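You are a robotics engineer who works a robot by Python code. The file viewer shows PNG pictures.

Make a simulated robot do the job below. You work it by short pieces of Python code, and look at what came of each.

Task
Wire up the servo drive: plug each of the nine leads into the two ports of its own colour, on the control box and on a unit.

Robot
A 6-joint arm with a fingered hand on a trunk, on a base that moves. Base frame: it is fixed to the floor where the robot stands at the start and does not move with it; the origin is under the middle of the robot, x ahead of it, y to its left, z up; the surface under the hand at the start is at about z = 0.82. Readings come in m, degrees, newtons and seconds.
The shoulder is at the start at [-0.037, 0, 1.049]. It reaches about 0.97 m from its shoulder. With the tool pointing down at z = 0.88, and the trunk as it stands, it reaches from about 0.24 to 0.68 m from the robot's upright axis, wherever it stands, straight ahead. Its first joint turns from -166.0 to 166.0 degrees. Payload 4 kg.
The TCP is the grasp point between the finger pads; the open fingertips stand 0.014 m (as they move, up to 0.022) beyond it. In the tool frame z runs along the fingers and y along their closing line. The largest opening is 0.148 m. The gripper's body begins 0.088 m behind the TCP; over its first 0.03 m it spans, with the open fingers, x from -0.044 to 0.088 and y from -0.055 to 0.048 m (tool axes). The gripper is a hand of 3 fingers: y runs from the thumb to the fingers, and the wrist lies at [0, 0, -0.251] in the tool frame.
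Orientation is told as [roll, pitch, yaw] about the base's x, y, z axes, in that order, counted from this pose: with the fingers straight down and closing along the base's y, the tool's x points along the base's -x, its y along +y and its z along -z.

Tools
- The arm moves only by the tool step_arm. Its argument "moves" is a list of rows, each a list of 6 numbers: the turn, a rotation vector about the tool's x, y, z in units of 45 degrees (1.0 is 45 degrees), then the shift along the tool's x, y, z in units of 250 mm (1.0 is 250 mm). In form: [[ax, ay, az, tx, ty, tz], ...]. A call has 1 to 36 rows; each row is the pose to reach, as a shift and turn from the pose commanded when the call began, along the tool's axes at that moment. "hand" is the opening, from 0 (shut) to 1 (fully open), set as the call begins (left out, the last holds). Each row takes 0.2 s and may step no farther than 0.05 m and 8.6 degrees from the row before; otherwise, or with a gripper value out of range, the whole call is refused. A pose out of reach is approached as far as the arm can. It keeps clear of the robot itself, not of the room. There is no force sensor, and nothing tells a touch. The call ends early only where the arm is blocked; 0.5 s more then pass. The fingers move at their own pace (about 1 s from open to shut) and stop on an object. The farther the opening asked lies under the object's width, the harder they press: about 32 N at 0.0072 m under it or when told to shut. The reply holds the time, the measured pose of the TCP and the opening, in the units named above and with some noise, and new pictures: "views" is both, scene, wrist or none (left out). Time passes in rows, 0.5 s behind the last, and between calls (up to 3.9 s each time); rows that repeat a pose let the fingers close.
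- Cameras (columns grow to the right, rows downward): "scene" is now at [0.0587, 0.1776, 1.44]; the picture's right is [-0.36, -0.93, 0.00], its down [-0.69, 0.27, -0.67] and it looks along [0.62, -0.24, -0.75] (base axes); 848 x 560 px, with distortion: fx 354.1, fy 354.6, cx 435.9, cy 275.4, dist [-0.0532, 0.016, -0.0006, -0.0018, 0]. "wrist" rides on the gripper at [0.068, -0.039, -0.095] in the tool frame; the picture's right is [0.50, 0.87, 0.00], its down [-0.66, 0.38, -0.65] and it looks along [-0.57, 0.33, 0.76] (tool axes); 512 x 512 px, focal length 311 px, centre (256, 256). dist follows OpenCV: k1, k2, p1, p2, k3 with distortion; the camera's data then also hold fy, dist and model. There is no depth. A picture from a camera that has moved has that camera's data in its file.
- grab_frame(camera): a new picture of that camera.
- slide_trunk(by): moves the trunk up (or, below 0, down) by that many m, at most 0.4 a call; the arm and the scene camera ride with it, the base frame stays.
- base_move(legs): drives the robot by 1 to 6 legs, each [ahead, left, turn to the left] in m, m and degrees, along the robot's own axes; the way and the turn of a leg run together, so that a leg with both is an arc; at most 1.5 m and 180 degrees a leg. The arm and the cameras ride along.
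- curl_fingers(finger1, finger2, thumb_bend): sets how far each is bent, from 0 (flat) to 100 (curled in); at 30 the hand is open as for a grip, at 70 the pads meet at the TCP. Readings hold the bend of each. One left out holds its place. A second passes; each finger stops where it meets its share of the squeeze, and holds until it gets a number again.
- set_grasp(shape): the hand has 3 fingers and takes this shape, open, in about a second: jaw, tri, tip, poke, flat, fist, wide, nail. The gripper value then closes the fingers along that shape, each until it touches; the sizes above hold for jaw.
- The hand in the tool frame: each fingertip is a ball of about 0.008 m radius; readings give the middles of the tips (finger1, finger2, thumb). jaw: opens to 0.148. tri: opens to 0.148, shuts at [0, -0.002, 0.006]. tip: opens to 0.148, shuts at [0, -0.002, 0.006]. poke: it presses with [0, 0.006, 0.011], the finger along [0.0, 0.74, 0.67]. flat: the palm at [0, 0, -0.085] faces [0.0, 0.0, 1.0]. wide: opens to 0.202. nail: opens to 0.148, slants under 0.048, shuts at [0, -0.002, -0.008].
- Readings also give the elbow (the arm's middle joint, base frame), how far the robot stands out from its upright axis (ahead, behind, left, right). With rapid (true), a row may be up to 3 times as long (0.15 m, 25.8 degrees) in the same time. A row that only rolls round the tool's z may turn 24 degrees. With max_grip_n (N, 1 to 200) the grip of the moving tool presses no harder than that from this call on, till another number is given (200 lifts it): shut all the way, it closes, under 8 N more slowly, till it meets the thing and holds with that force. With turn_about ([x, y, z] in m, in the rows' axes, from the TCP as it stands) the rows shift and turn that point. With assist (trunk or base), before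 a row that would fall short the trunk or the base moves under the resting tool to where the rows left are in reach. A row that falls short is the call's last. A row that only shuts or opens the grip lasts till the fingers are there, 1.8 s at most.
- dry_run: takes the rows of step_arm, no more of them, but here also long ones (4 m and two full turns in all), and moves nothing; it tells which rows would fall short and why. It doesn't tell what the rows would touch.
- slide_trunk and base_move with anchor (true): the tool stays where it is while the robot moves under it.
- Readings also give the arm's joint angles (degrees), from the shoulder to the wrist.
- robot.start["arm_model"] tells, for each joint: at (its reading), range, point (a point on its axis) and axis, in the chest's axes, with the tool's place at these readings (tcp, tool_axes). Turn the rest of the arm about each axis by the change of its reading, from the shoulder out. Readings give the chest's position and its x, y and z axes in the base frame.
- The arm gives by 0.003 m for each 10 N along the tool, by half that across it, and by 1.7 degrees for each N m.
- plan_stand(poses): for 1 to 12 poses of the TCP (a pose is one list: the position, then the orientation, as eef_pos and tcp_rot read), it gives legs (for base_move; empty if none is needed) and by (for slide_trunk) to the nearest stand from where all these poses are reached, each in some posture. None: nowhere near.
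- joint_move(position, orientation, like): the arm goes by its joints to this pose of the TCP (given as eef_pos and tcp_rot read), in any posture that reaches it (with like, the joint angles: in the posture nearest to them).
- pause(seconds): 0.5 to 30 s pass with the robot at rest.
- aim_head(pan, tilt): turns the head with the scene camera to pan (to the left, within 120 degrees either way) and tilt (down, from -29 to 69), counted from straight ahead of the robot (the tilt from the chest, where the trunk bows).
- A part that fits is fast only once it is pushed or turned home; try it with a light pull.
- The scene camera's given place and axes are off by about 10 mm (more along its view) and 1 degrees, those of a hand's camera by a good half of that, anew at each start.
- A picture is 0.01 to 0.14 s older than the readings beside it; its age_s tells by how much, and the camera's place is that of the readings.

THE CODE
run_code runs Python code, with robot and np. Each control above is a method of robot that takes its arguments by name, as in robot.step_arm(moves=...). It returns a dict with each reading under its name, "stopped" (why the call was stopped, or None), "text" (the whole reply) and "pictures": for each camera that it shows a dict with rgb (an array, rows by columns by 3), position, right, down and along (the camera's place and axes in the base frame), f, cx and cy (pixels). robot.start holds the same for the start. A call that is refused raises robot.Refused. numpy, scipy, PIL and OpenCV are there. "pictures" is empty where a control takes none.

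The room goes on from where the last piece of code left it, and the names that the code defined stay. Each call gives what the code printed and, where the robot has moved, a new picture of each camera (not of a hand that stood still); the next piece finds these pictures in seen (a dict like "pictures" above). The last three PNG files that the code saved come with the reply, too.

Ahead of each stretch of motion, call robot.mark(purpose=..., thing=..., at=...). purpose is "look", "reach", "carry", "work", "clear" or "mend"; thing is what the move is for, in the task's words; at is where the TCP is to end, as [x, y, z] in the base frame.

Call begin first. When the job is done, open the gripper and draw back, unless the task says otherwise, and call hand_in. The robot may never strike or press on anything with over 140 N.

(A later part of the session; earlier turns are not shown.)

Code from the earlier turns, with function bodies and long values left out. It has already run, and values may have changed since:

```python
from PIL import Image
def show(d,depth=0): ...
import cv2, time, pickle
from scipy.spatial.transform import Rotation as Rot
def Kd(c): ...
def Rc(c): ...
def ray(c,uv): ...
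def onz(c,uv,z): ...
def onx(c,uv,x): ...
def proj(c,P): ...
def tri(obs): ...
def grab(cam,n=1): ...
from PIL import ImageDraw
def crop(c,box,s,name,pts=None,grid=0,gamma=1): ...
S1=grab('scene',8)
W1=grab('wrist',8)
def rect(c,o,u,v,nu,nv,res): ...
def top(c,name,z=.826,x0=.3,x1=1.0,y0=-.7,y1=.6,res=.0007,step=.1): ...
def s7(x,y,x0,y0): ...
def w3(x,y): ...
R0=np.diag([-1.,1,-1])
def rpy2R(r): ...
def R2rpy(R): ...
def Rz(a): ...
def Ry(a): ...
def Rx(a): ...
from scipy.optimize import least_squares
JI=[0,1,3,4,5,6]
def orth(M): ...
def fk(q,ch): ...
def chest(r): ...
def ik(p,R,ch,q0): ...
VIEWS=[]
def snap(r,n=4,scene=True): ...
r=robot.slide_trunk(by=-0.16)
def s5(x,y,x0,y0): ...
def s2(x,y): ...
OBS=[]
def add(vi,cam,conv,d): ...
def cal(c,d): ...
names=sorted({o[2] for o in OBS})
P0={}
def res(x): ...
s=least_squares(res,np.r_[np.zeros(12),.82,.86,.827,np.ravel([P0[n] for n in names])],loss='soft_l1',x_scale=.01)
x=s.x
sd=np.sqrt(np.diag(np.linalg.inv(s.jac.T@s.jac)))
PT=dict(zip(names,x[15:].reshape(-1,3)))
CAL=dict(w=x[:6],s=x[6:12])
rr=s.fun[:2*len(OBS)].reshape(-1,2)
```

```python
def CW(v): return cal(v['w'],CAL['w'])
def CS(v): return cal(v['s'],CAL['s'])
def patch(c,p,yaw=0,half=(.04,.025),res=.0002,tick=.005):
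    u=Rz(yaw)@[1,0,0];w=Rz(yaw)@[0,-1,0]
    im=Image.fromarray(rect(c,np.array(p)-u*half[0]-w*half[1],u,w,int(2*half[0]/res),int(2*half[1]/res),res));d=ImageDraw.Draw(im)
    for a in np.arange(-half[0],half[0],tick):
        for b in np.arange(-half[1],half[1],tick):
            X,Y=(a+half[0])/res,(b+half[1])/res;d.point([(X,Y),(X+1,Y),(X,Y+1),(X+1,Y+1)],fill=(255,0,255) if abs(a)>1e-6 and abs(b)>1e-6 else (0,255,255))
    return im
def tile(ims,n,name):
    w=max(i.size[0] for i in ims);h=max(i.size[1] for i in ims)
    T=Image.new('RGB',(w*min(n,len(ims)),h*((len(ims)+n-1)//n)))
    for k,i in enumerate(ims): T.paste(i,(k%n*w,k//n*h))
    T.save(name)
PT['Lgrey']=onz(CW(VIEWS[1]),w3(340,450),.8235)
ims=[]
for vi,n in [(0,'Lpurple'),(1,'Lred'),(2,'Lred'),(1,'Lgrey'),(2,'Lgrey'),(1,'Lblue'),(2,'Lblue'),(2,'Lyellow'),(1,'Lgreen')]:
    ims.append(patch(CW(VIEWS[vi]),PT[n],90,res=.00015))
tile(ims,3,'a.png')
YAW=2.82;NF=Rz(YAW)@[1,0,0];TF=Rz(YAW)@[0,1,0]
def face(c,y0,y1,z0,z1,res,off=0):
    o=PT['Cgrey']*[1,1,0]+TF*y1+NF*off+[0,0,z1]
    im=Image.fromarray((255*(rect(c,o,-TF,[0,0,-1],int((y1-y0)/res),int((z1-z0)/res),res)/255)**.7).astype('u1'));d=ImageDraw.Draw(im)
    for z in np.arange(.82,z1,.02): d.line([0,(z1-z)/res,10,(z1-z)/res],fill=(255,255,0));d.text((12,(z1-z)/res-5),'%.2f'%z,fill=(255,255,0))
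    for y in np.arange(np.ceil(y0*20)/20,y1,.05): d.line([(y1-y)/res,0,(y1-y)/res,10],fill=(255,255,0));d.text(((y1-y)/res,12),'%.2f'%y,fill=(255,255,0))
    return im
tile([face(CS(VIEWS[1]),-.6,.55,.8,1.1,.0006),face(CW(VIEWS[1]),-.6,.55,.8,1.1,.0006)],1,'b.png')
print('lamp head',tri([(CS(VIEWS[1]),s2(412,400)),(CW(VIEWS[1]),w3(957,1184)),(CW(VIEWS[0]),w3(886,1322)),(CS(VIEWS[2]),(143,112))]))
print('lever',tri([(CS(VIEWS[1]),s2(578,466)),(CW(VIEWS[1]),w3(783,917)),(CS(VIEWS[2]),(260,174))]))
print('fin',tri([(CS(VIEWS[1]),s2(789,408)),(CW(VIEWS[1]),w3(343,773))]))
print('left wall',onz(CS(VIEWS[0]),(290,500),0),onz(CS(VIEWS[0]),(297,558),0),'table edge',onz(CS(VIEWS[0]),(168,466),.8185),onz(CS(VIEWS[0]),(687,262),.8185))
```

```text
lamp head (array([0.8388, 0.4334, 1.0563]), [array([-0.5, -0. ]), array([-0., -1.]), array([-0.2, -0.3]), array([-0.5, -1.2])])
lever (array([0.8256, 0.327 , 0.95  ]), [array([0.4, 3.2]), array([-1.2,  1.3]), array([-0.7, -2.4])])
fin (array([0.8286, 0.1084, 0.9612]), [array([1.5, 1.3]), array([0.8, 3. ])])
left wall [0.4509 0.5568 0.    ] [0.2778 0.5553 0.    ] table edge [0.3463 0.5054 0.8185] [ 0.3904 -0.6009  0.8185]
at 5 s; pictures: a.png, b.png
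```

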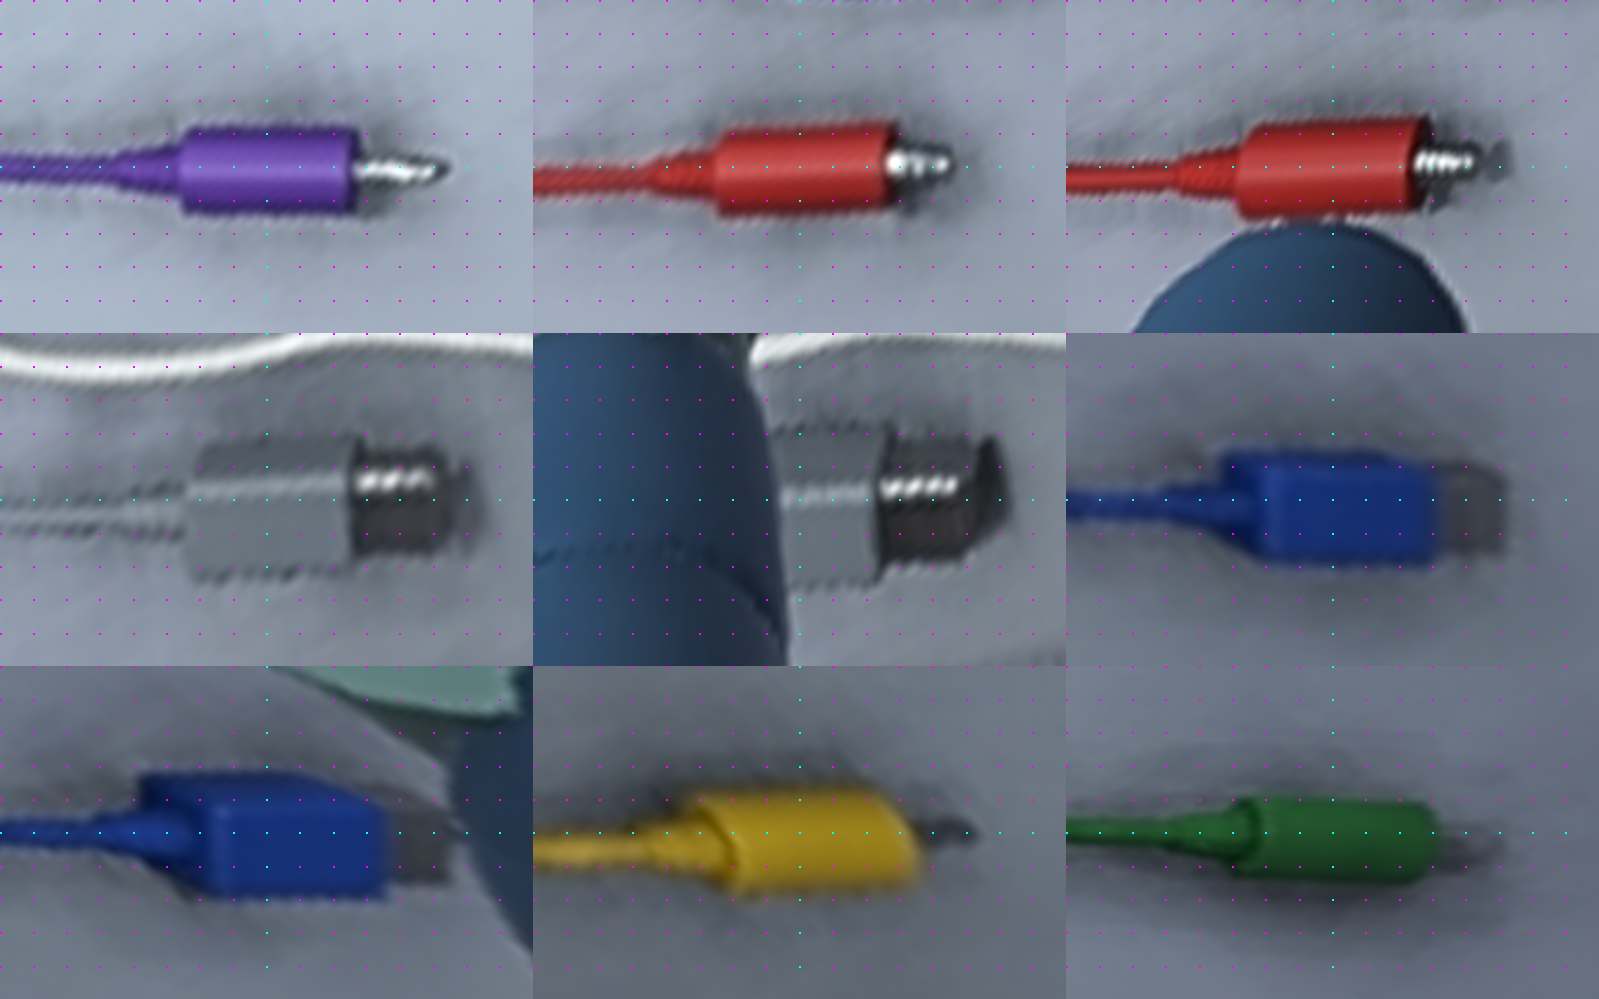

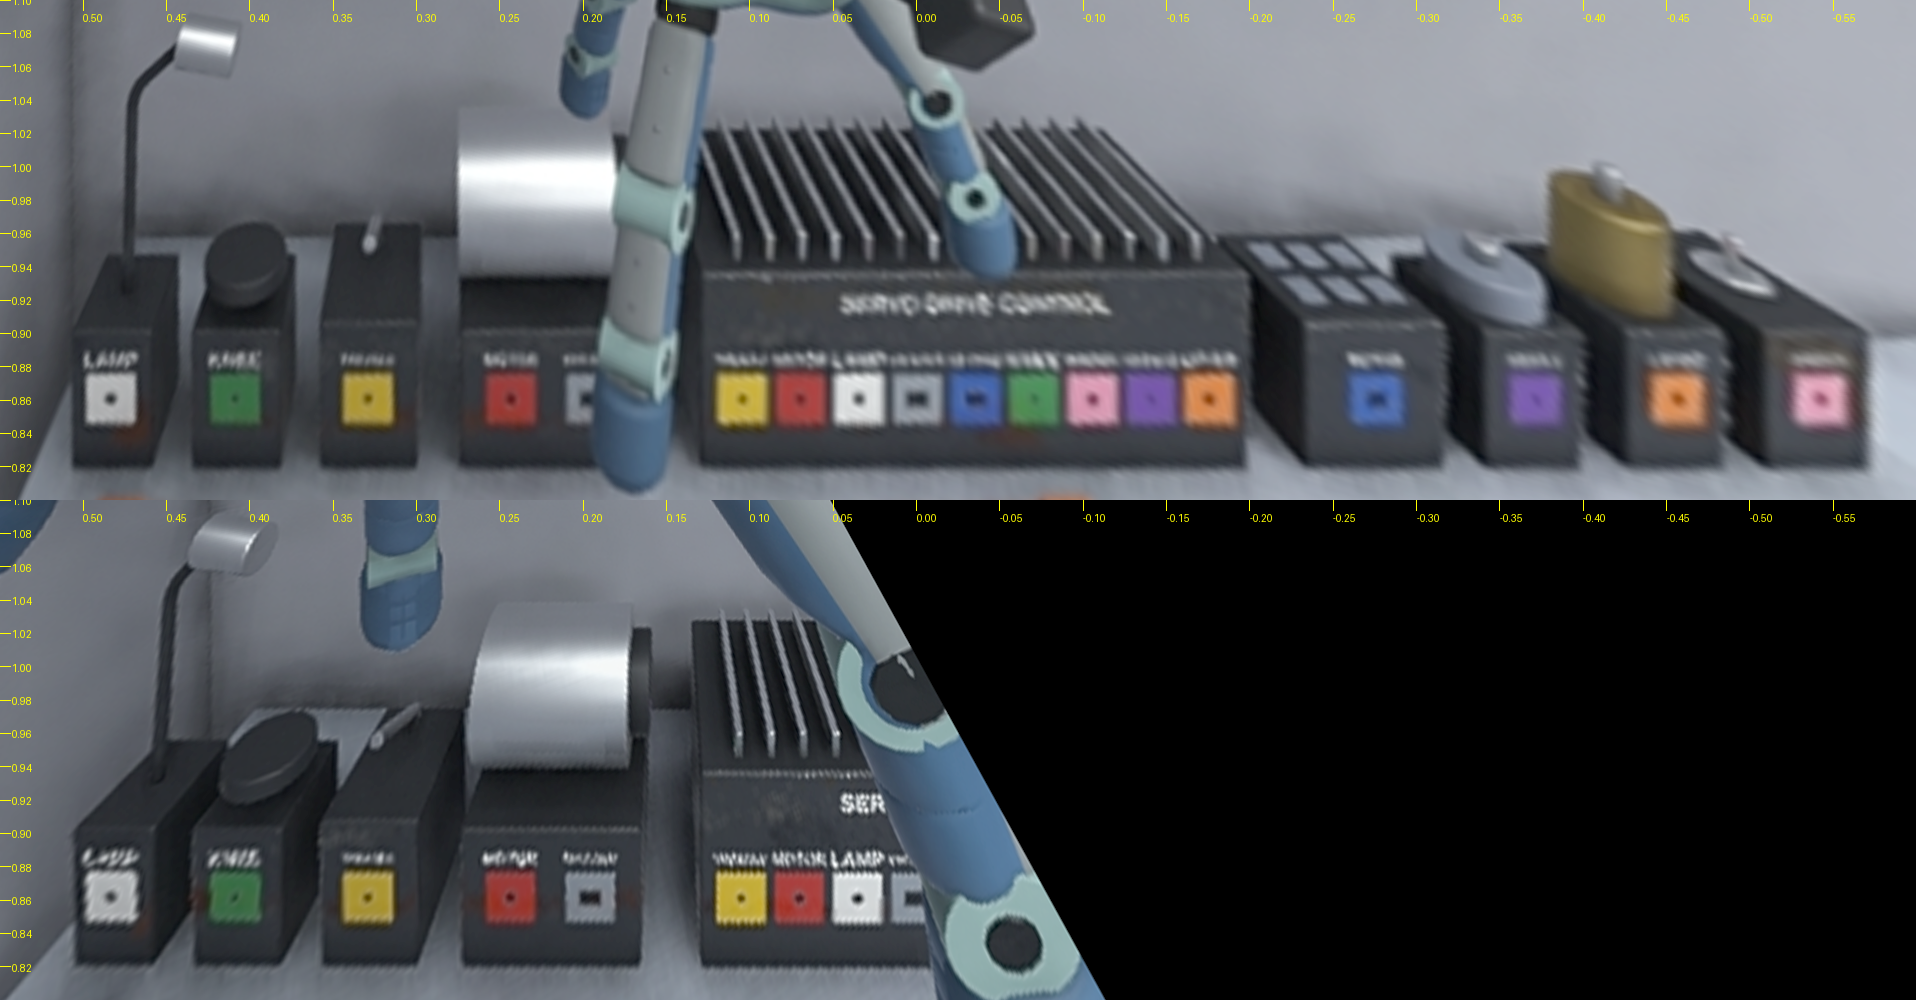

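```python
for v in VIEWS:
    R=rpy2R(v['r']['tcp_rot']);c=v['w'];print(R.T@(c['position']-v['r']['eef_pos']),(R.T@Rc(c)).T.ravel())
# nominal mount
az=np.radians(-30);al=np.array([-.5668,.3273,.756]);al/=np.linalg.norm(al);ri=np.array([.5,np.sqrt(.75),0]);al-=ri*(al@ri);al/=np.linalg.norm(al)
RM=np.array([ri,np.cross(al,ri),al]).T;PM=np.array([.0675,-.039,-.0947]);print(RM.T)
def camT(d=None):
    c=dict(W1);c['position']=PM;c['right'],c['down'],c['along']=RM.T
    return cal(c,CAL['w'] if d is None else d)
ct=camT()
print('tips',proj(ct,robot.start['fingertips']))
def onplane(c,uv,p,n):
    v=ray(c,uv);o=np.array(c['position']);return o+v*(((np.array(p)-o)@n)/(v@n))[...,None]
for hw in (.009,.011):
  for nm,a,sg,pts in [('f1',30,-1,[(1394,493),(1441,744)]),('th',-90,1,[(83,485),(45,733)])]:
    e=Rz(a)@[1,0,0];n=Rz(a)@[0,sg,0]
    for p in pts:
        P=onplane(ct,w3(*p),n*hw,n);print(hw,nm,round(P@e,4),round(P[2],4))
v=VIEWS[2];R=rpy2R(v['r']['tcp_rot']);p=np.array(v['r']['eef_pos'])
for a,b in [(s5(428,567,380,60),w3(45,733)),(s5(469,681,380,60),w3(83,485))]:
    P,e=tri([(CS(v),a),(CW(v),b)]);print(R.T@(P-p),e)
crop(CS(v),(325,60,515,300),6,'a.png',pts=proj(CS(v),p+np.array(v['r']['fingertips'])@R.T),gamma=.8)
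crop(v['w'],(0,0,512,512),2,'b.png',pts=proj(ct,robot.start['fingertips']))
```

```text
[ 0.0658 -0.0406 -0.0945] [ 0.4986  0.8668  0.     -0.6553  0.377  -0.6546 -0.5674  0.3264  0.756 ]
[ 0.0664 -0.0387 -0.0949] [ 0.5014  0.8652 -0.0003 -0.6547  0.3792 -0.6539 -0.5657  0.3281  0.7565]
[ 0.0662 -0.0395 -0.0945] [ 0.503   0.8643 -0.0009 -0.6541  0.38   -0.654  -0.5649  0.3295  0.7565]
[[ 0.5     0.866   0.    ]
 [-0.6547  0.378  -0.6545]
 [-0.5668  0.3273  0.756 ]]
tips [[474.2815 137.3582]
 [254.3981 344.9444]
 [ 40.7672 133.8024]]
0.009 f1 0.0694 -0.018
0.009 f1 0.0592 -0.0469
0.009 th 0.0722 -0.0219
0.009 th 0.0612 -0.0483
0.011 f1 0.0684 -0.0206
0.011 f1 0.0585 -0.0486
0.011 th 0.0711 -0.0245
0.011 th 0.0605 -0.0499
[-0.0036 -0.0653 -0.0393] [array([0.3, 0.3]), array([0.4, 1.9])]
[-0.0022 -0.0771 -0.0096] [array([0.7, 0. ]), array([2.5, 2.1])]
at 5 s; pictures: a.png, b.png
```

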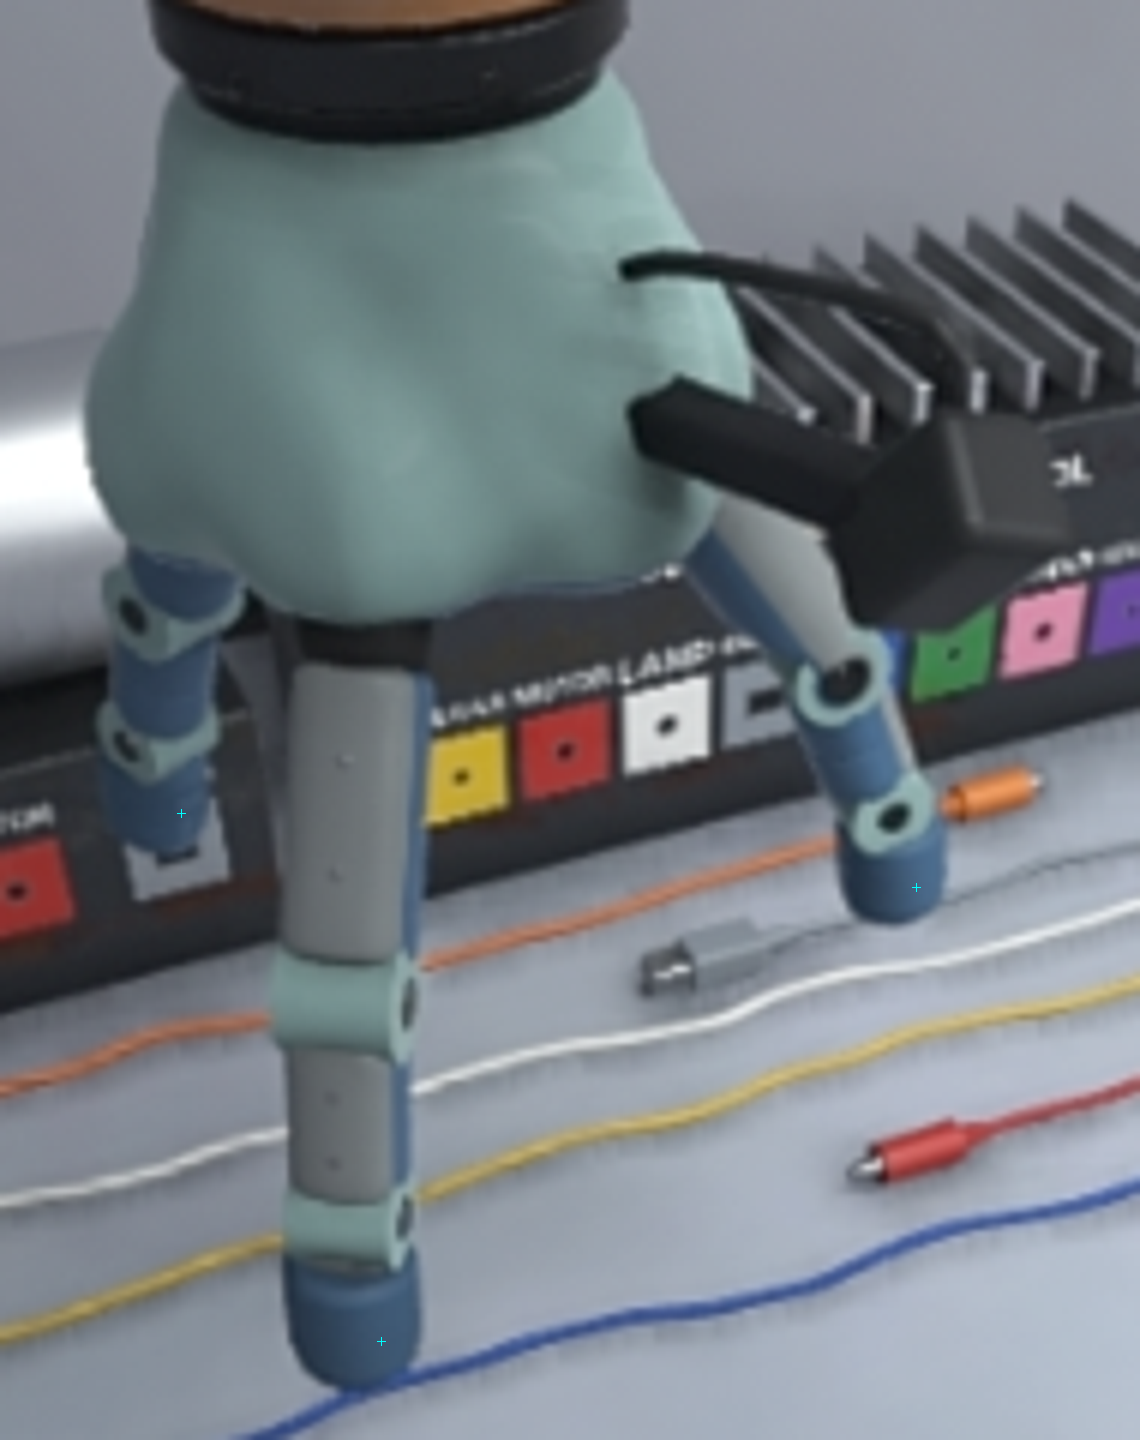

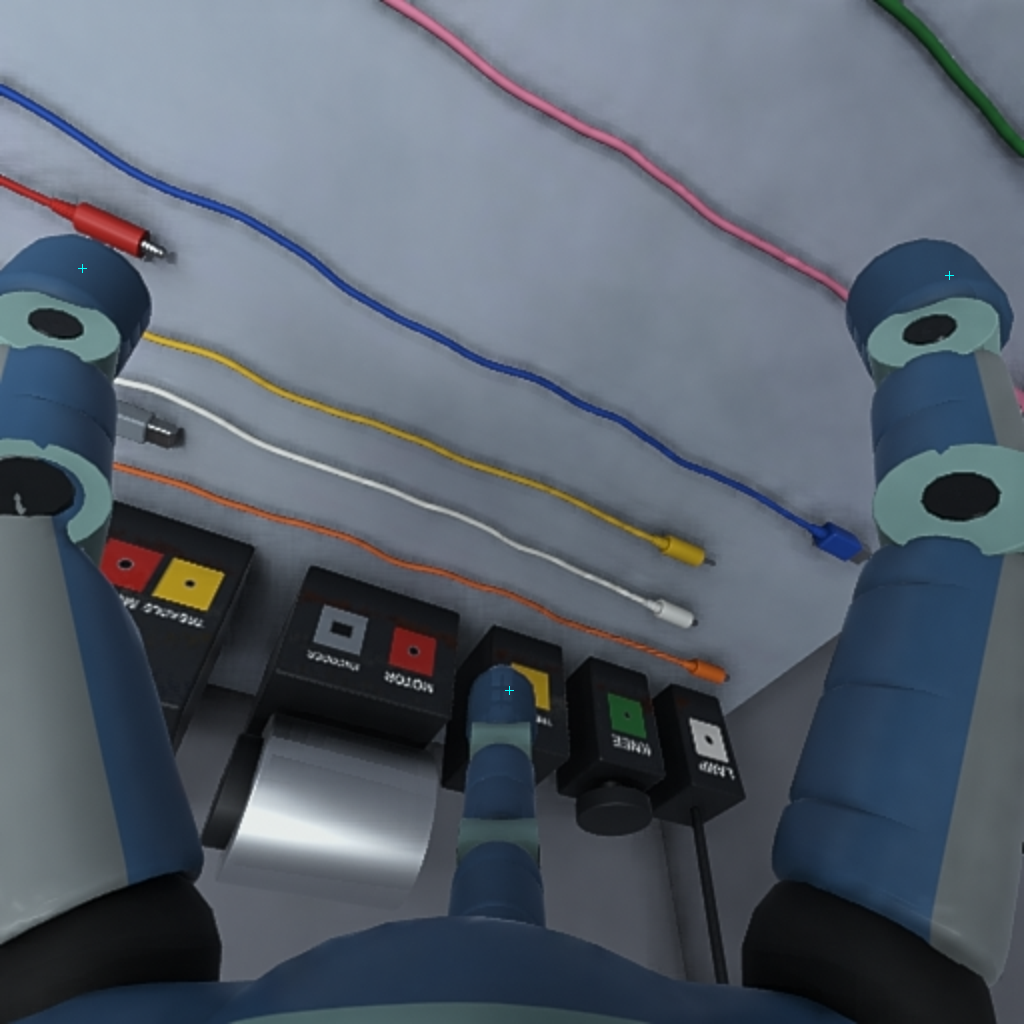

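```python
from scipy.spatial.transform import Slerp
from scipy.interpolate import CubicSpline, PchipInterpolator
def toolpose(c):
    R=Rc(c)@RM.T; return np.array(c['position'])-R@PM,R
TH=33.
PG=np.array([-.0084*np.cos(np.radians(30)),-.0084*.5,.009])   # pinch point, tool frame
def Rgrasp(yaw,roll=0,pitch=0,th=None): return Rz(yaw)@Ry(-pitch)@Rx(roll)@Ry(-(TH if th is None else th))@R0@Rz(150)
def cur():
    v=VIEWS[-1]; return toolpose(v['w'])
def curP():
    p,R=cur(); return p+R@PG,R
def path(wps,vmax=.04,wmax=7.,ease=True,nmin=2):
    """wps: list of (pinch point, R), without the start; returns poses per row"""
    P,R=curP();Ps=np.array([P]+[w[0] for w in wps]);Rs=Rot.from_matrix([R]+[w[1] for w in wps])
    an=np.degrees((Rs[1:]*Rs[:-1].inv()).magnitude());d=np.linalg.norm(np.diff(Ps,axis=0),axis=1)
    t=np.r_[0,np.cumsum(np.maximum(np.maximum(d/vmax,an/wmax),1e-3))]
    f=PchipInterpolator(t,Ps);sl=Slerp(t,Rs)
    tt=np.linspace(0,t[-1],600);pp=f(tt);rr=sl(tt)
    c=np.r_[0,np.cumsum(np.maximum(np.linalg.norm(np.diff(pp,axis=0),axis=1)/vmax,np.degrees((rr[1:]*rr[:-1].inv()).magnitude())/wmax)+1e-9)]
    L=c[-1]
    if ease:
        n=max(nmin,int(np.ceil(L+2)));k=np.arange(n)+.5;w=np.minimum(1,np.minimum(k/2.2,(n-k)/2.6));
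        while L*w.max()/w.sum()>1.02:
            n+=1;k=np.arange(n)+.5;w=np.minimum(1,np.minimum(k/2.2,(n-k)/2.6))
        if L<1.0: n=max(nmin,int(np.ceil(L*2+1)));k=np.arange(n)+.5;w=np.sin(np.pi*k/n)
    else: n=max(nmin,int(np.ceil(L)));w=np.ones(n)
    u=np.clip(np.interp(np.cumsum(w)/w.sum()*L,c,tt),0,t[-1])
    return [(f(x),sl(x).as_matrix()) for x in u]
def rows_of(poses):
    p0,Rc0=cur();rows=[]
    for P,R in poses:
        p=P-R@PG
        rows.append(list(Rot.from_matrix(Rc0.T@R).as_rotvec(degrees=True)/45)+list(Rc0.T@(p-p0)/.25))
    return [[float(x) for x in r] for r in rows]
def joints(poses):
    r=VIEWS[-1]['r'];q=np.array(r['joint angles'])[JI];ch=chest(r);out=[];em=0
    for P,R in poses:
        q,e=ik(P-R@PG,R,ch,q);out.append(q);em=max(em,e)
    return np.array(out),em
def brief(r):
    print({k:r[k] for k in('clock','stopped','eef_pos','tcp_rot','bend','fingertips','joint angles') if k in r})
def go(wps,n=4,scene=True,check=True,run=True,kw={},**pk):
    poses=path(wps,**pk);rows=rows_of(poses)
    if check:
        Q,e=joints(poses)
        print(len(rows),'rows; q min',Q.min(0).round(0),'max',Q.max(0).round(0),'err',round(e,4))
        assert e<.001,'out of reach'
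    if not run: print(robot.dry_run(moves=rows)['text']);return
    r=robot.step_arm(moves=rows,**kw)
    v=snap(r,n,scene);brief(r)
    P,R=curP();print('miss mm',((P-wps[-1][0])*1000).round(2),'deg',Rot.from_matrix(R@wps[-1][1].T).as_rotvec(degrees=True).round(2))
    return v
ZT=.820
g=onz(CW(VIEWS[1]),w3(339,453),.826);print(g)
tgt=np.array([g[0]-.003,g[1]-.005,ZT+.06])
go([(tgt,Rgrasp(90))],run=False)
robot.mark(purpose='reach',thing='grey lead, left plug',at=[float(x) for x in tgt])
v=go([(tgt,Rgrasp(90))],kw=dict(hand=.3))
r=robot.curl_fingers(finger1=95,finger2=58,thumb_bend=58);brief(r);print(r['text']);v=snap(r)
crop(v['w'],(0,0,512,512),2,'a.png',grid=50)
crop(v['s'],(380,60,620,270),6,'b.png',grid=20,gamma=.8)
```

```text
[0.7608 0.0431 0.826 ]
12 rows; q min [-15.  -6.  57.  -3.  85. -74.] max [ 18.  30.  89.  35.  91. -51.] err 0.0
every row is in reach
fingertips at the last pose, as now bent (base frame): [[0.757, 0.112, 0.931], [0.828, 0.009, 0.864], [0.686, 0.009, 0.864]]
12 rows; q min [-15.  -6.  57.  -3.  85. -74.] max [ 18.  30.  89.  35.  91. -51.] err 0.0
{'clock': 7.4, 'stopped': None, 'eef_pos': [0.7569, 0.038, 0.8906], 'tcp_rot': [18.1, 28.2, -55.7], 'bend': [58.0, 58.0, 58.0], 'fingertips': [[0.0266, 0.0151, 0.0057], [-0.0261, 0.0152, 0.0066], [0.0004, -0.0297, 0.0062]], 'joint angles': [18.2, 30.3, 0.0, 57.7, 35.5, 90.5, -51.6]}
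miss mm [-1.42 -1.65 -1.76] deg [ 0.18 -0.04 -0.12]
{'clock': 8.7, 'stopped': None, 'eef_pos': [0.7567, 0.0383, 0.8908], 'tcp_rot': [18.1, 28.0, -55.5], 'bend': [92.0, 57.0, 40.0], 'fingertips': [[-0.0171, -0.0088, -0.0299], [-0.0283, 0.0158, 0.0062], [0.0009, -0.0321, 0.005]], 'joint angles': [18.1, 30.1, 0.0, 57.8, 35.5, 90.4, -51.7]}
clock: 8.7
eef_pos: [0.7567, 0.0383, 0.8908]
tcp_rot: [18.1, 28.0, -55.5]
finger_gap: 0.0302
shape: fingers
bend: [92.0, 57.0, 40.0]
fingertips: [[-0.0171, -0.0088, -0.0299], [-0.0283, 0.0158, 0.0062], [0.0009, -0.0321, 0.005]]
joint angles: [18.1, 30.1, 0.0, 57.8, 35.5, 90.4, -51.7]
elbow: [0.4269, 0.0098, 1.1295]
trunk travel left (down, up): [-0.04, 0.277]
robot x, y, heading: [0.1661, 0.079, -0.2]
stands out: [0.653, 0.313, 0.356, 0.26]
chest position: [0.1211, 0.0806, 0.8917]
chest axes: [[0.971, -0.0056, -0.2391], [0.0057, 1.0, 0.0], [0.2391, -0.0014, 0.971]]
head pan, tilt: [-21.4, 48.2]
at 9 s; pictures: scene, wrist, a.png, b.png
```

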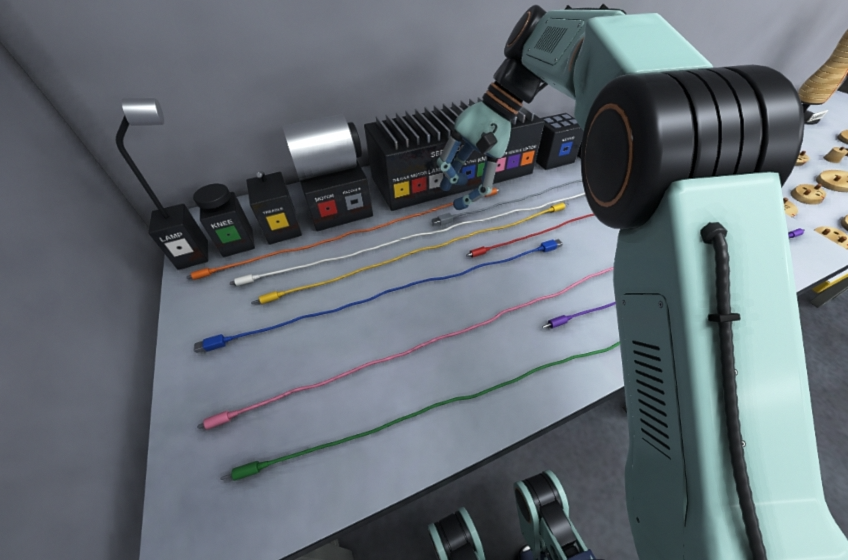

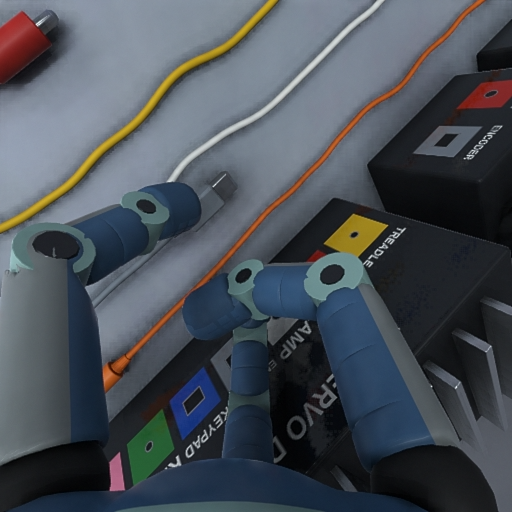

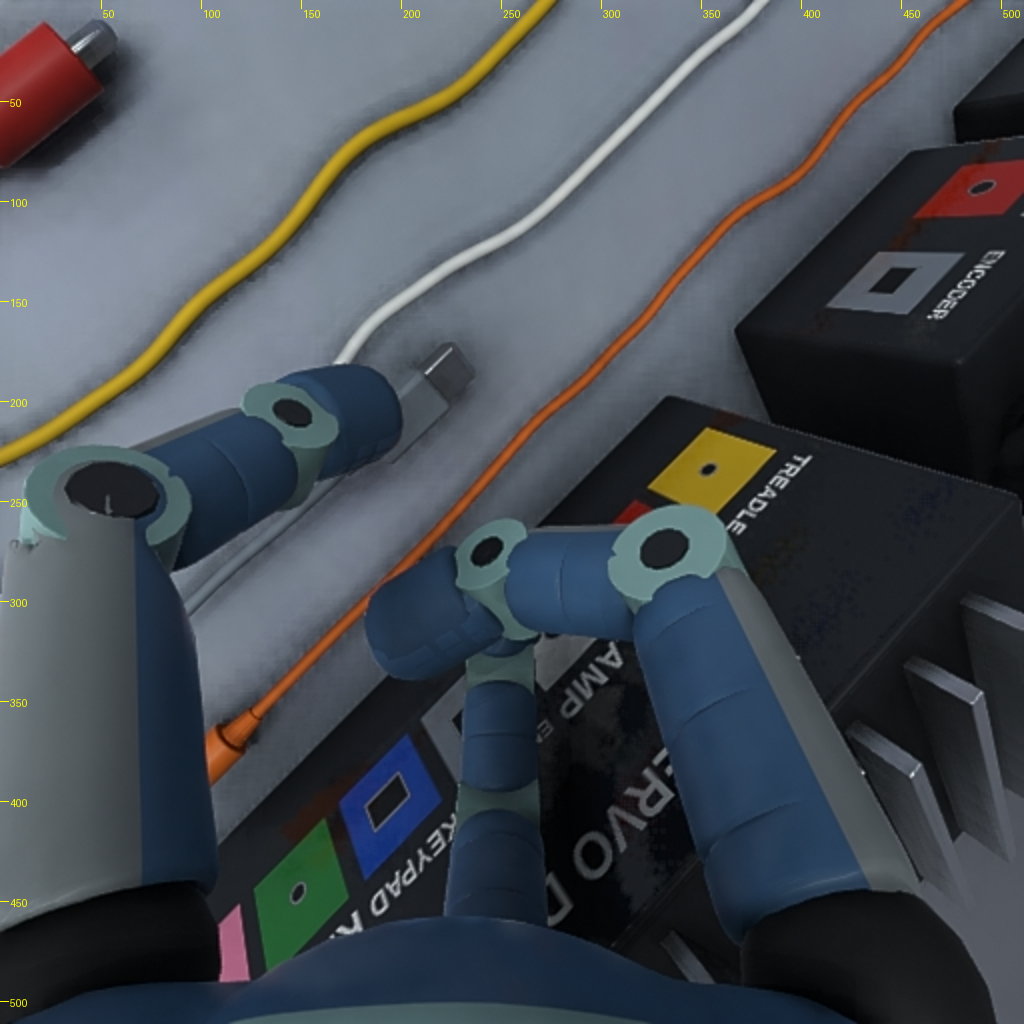

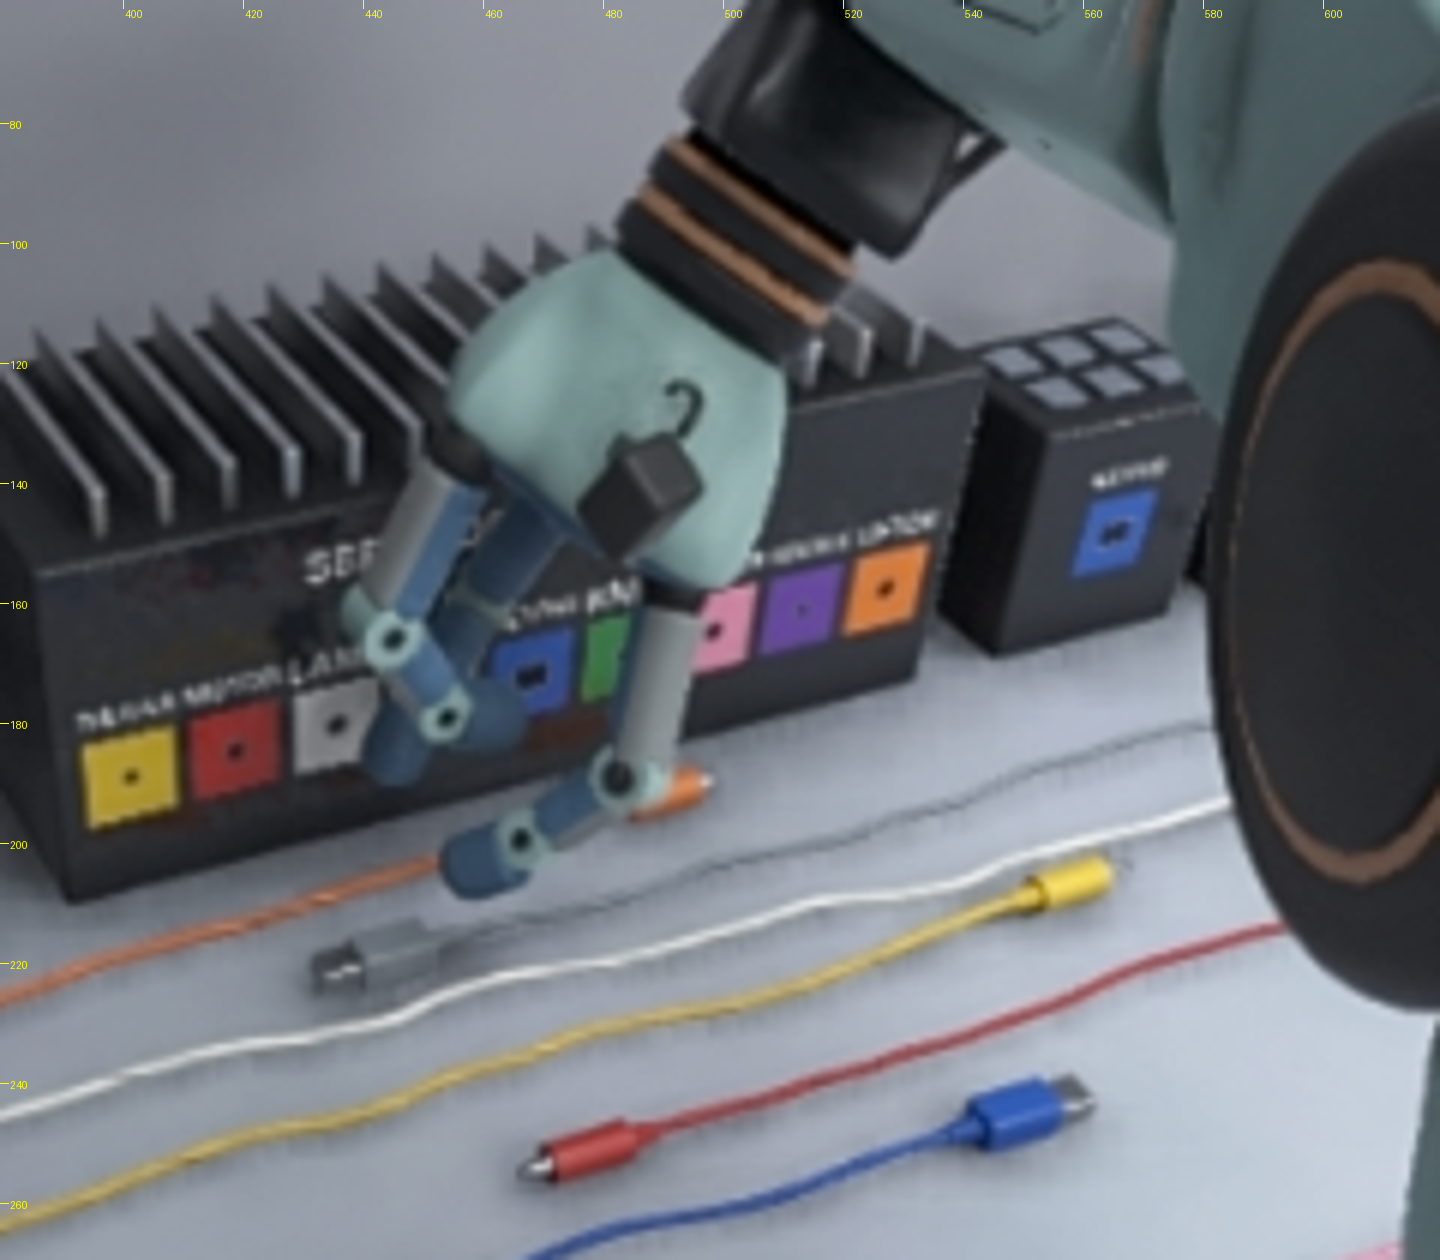

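```python
tile([crop(VIEWS[i]['w'],(0,0,512,512),1.8,None,grid=50) for i in(3,4)],2,'a.png')
tile([crop(VIEWS[i]['s'],(420,90,530,230),8,None,grid=20,gamma=.8) for i in(3,4)],2,'b.png')
for v in VIEWS[3:]: print(toolpose(v['w'])[0],R2rpy(toolpose(v['w'])[1]),v['r']['eef_pos'],v['r']['tcp_rot'])
```

```text
[0.7563 0.0386 0.8904] [ 18.1426  28.2681 -55.4991] [0.7569, 0.038, 0.8906] [18.1, 28.2, -55.7]
[0.7562 0.0389 0.8907] [ 18.2102  28.1784 -55.4144] [0.7567, 0.0383, 0.8908] [18.1, 28.0, -55.5]
at 9 s; pictures: a.png, b.png
```

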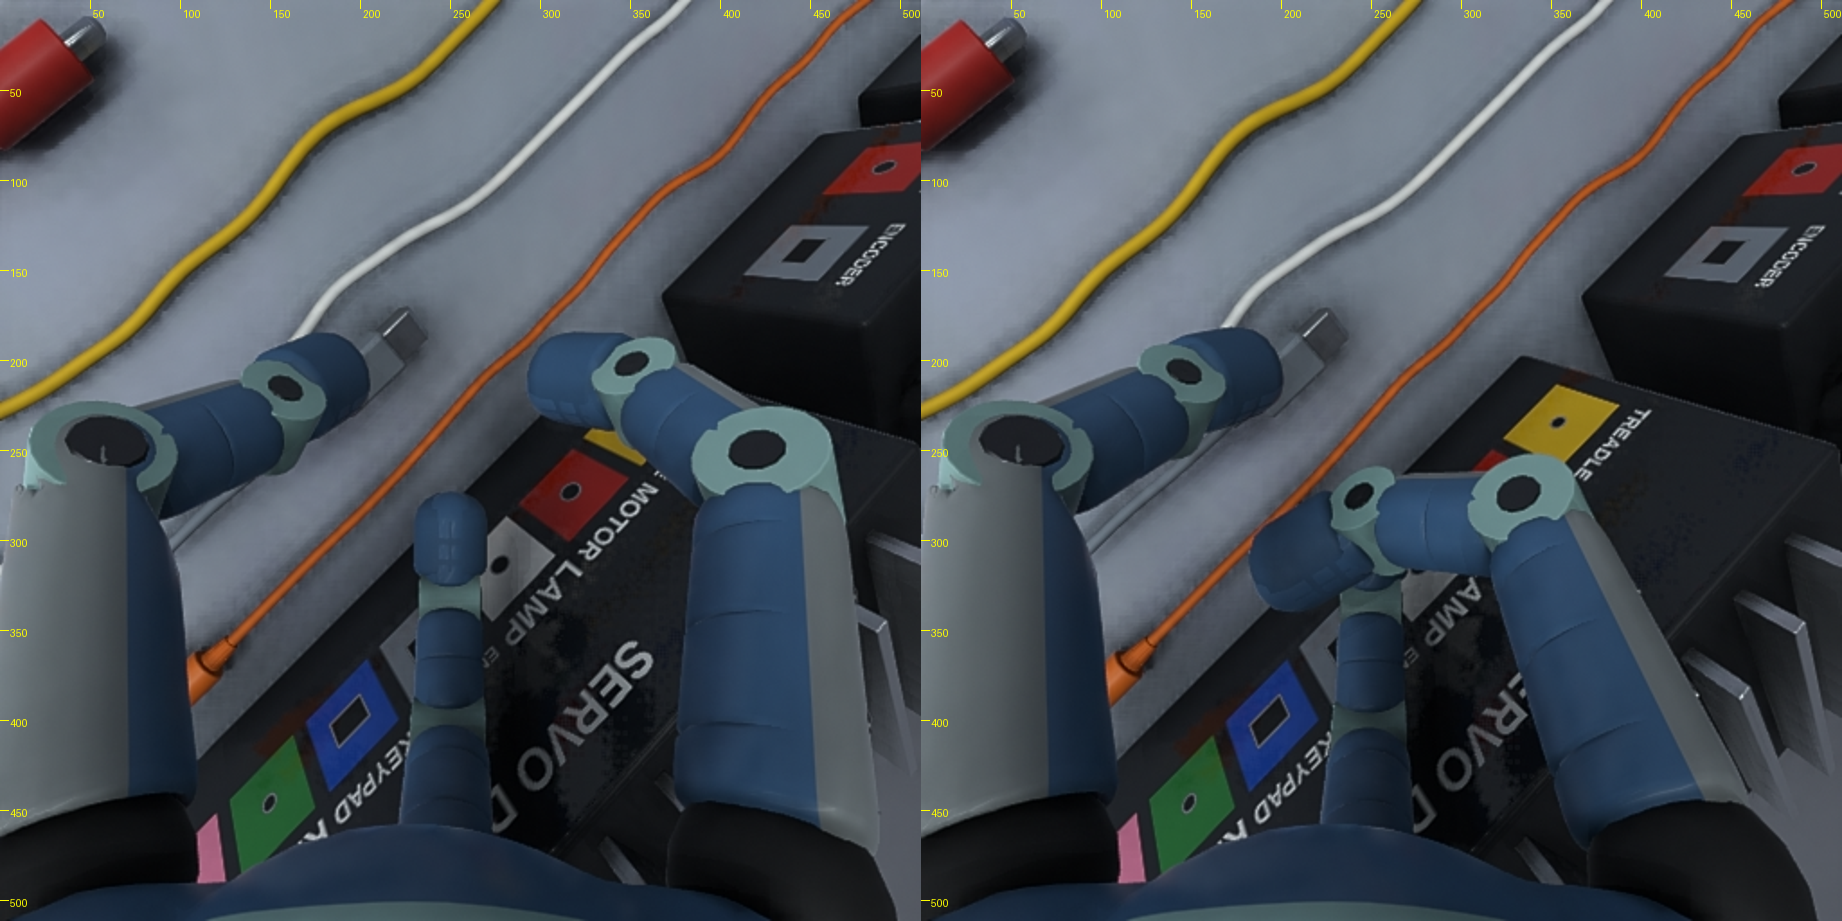

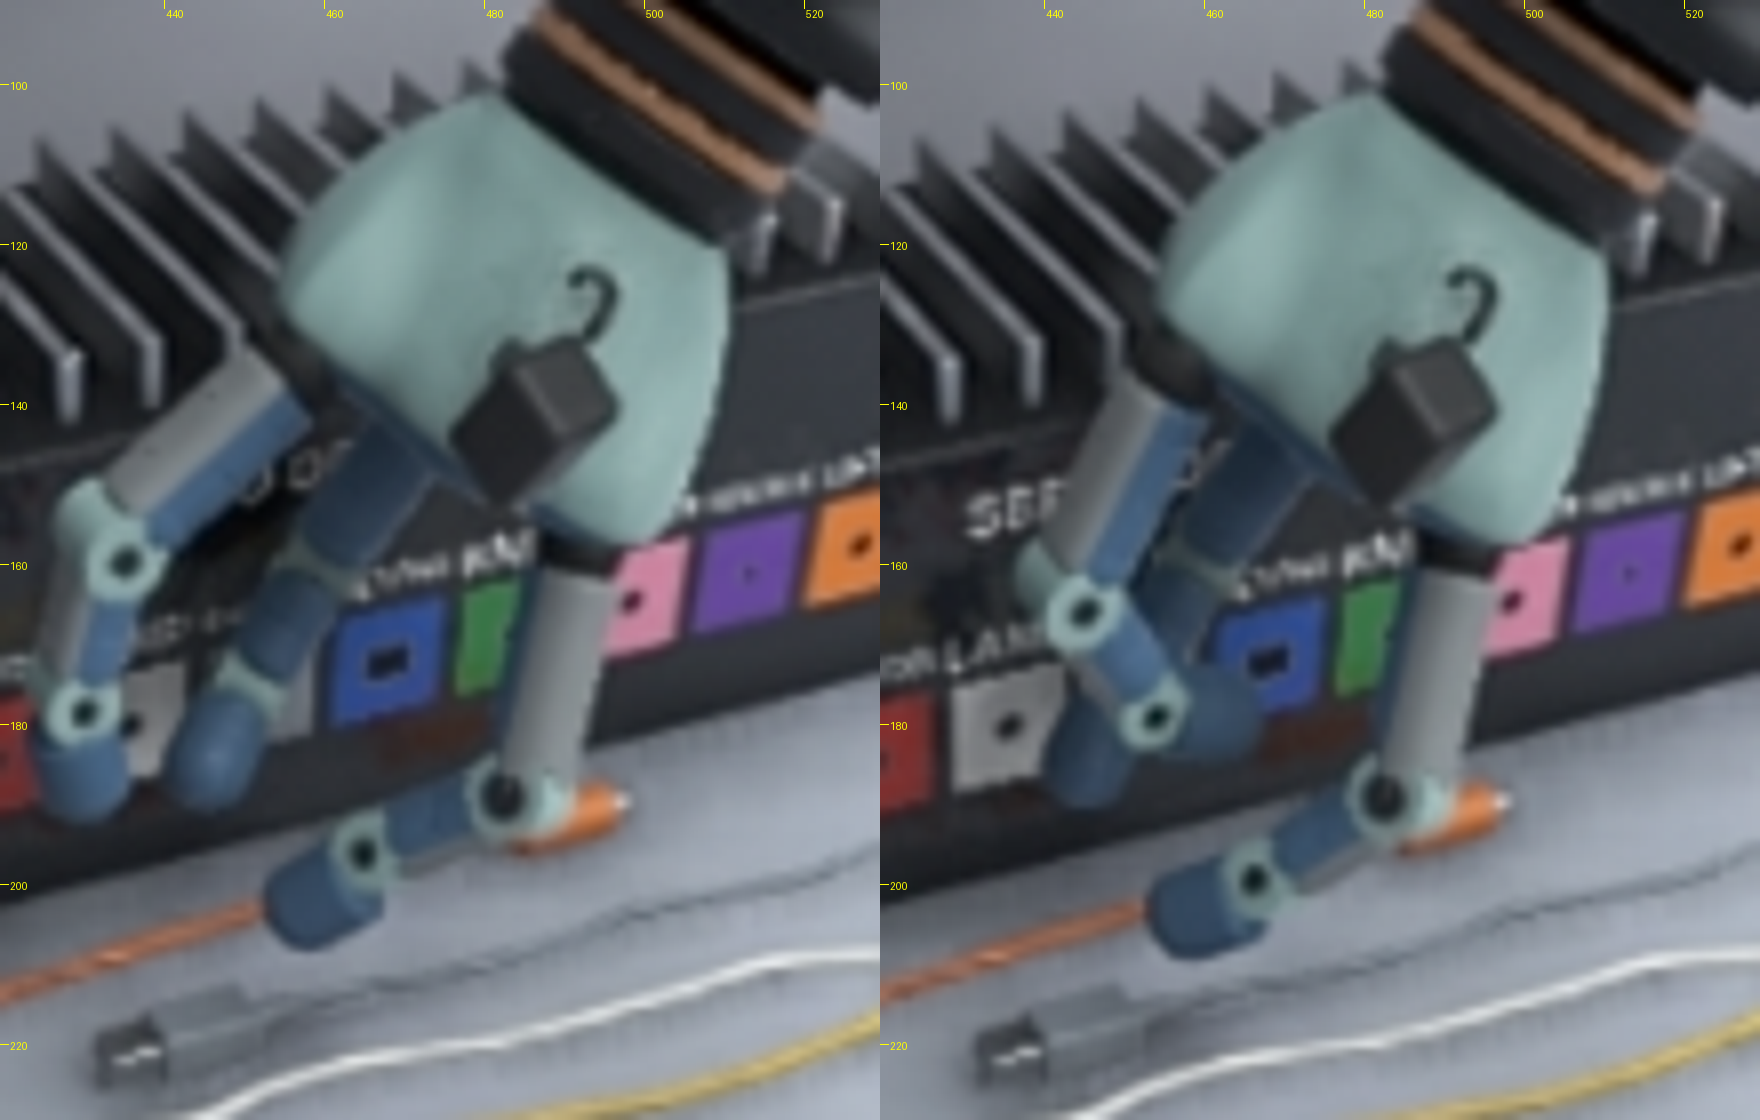

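```python
def h2(x,y): return np.array([x/2-.5,y/2-.5])
crop(VIEWS[4]['w'],(300,60,512,270),7,'a.png',grid=20,gamma=.7)
crop(VIEWS[4]['w'],(110,350,250,490),7,'b.png',grid=20,gamma=.7)
for hw in (.0105,):
  for nm,a,sg,pts in [('f1 58',30,-1,[(757,450),(632,363)]),('th 58',-90,1,[(107,441),(284,388)]),('th c58',-90,1,[(100,441),(263,371)]),('f1 95',30,-1,[(598,493),(438,495)])]:
    e=Rz(a)@[1,0,0];n=Rz(a)@[0,sg,0]
    for p in pts:
        P=onplane(ct,np.array(p)/1.8-.5,n*hw,n);print(hw,nm,round(P@e,4),round(P[2],4))
print(proj(CW(VIEWS[4]),[PT[k] for k in('Ured','Ugrey','Cyellow','Cblue','Cgreen')]))
```

```text
0.0105 f1 58 0.049 -0.0431
0.0105 f1 58 0.0394 -0.0148
0.0105 th 58 0.0542 -0.0457
0.0105 th 58 0.0384 -0.0225
0.0105 th c58 0.0548 -0.0461
0.0105 th c58 0.0423 -0.0207
0.0105 f1 95 0.0285 -0.0406
0.0105 f1 95 0.0017 -0.0278
[[499.8659  94.6861]
 [454.7791 141.0832]
 [363.8082 235.3808]
 [204.489  399.8499]
 [161.1349 445.5344]]
at 9 s; pictures: a.png, b.png
```

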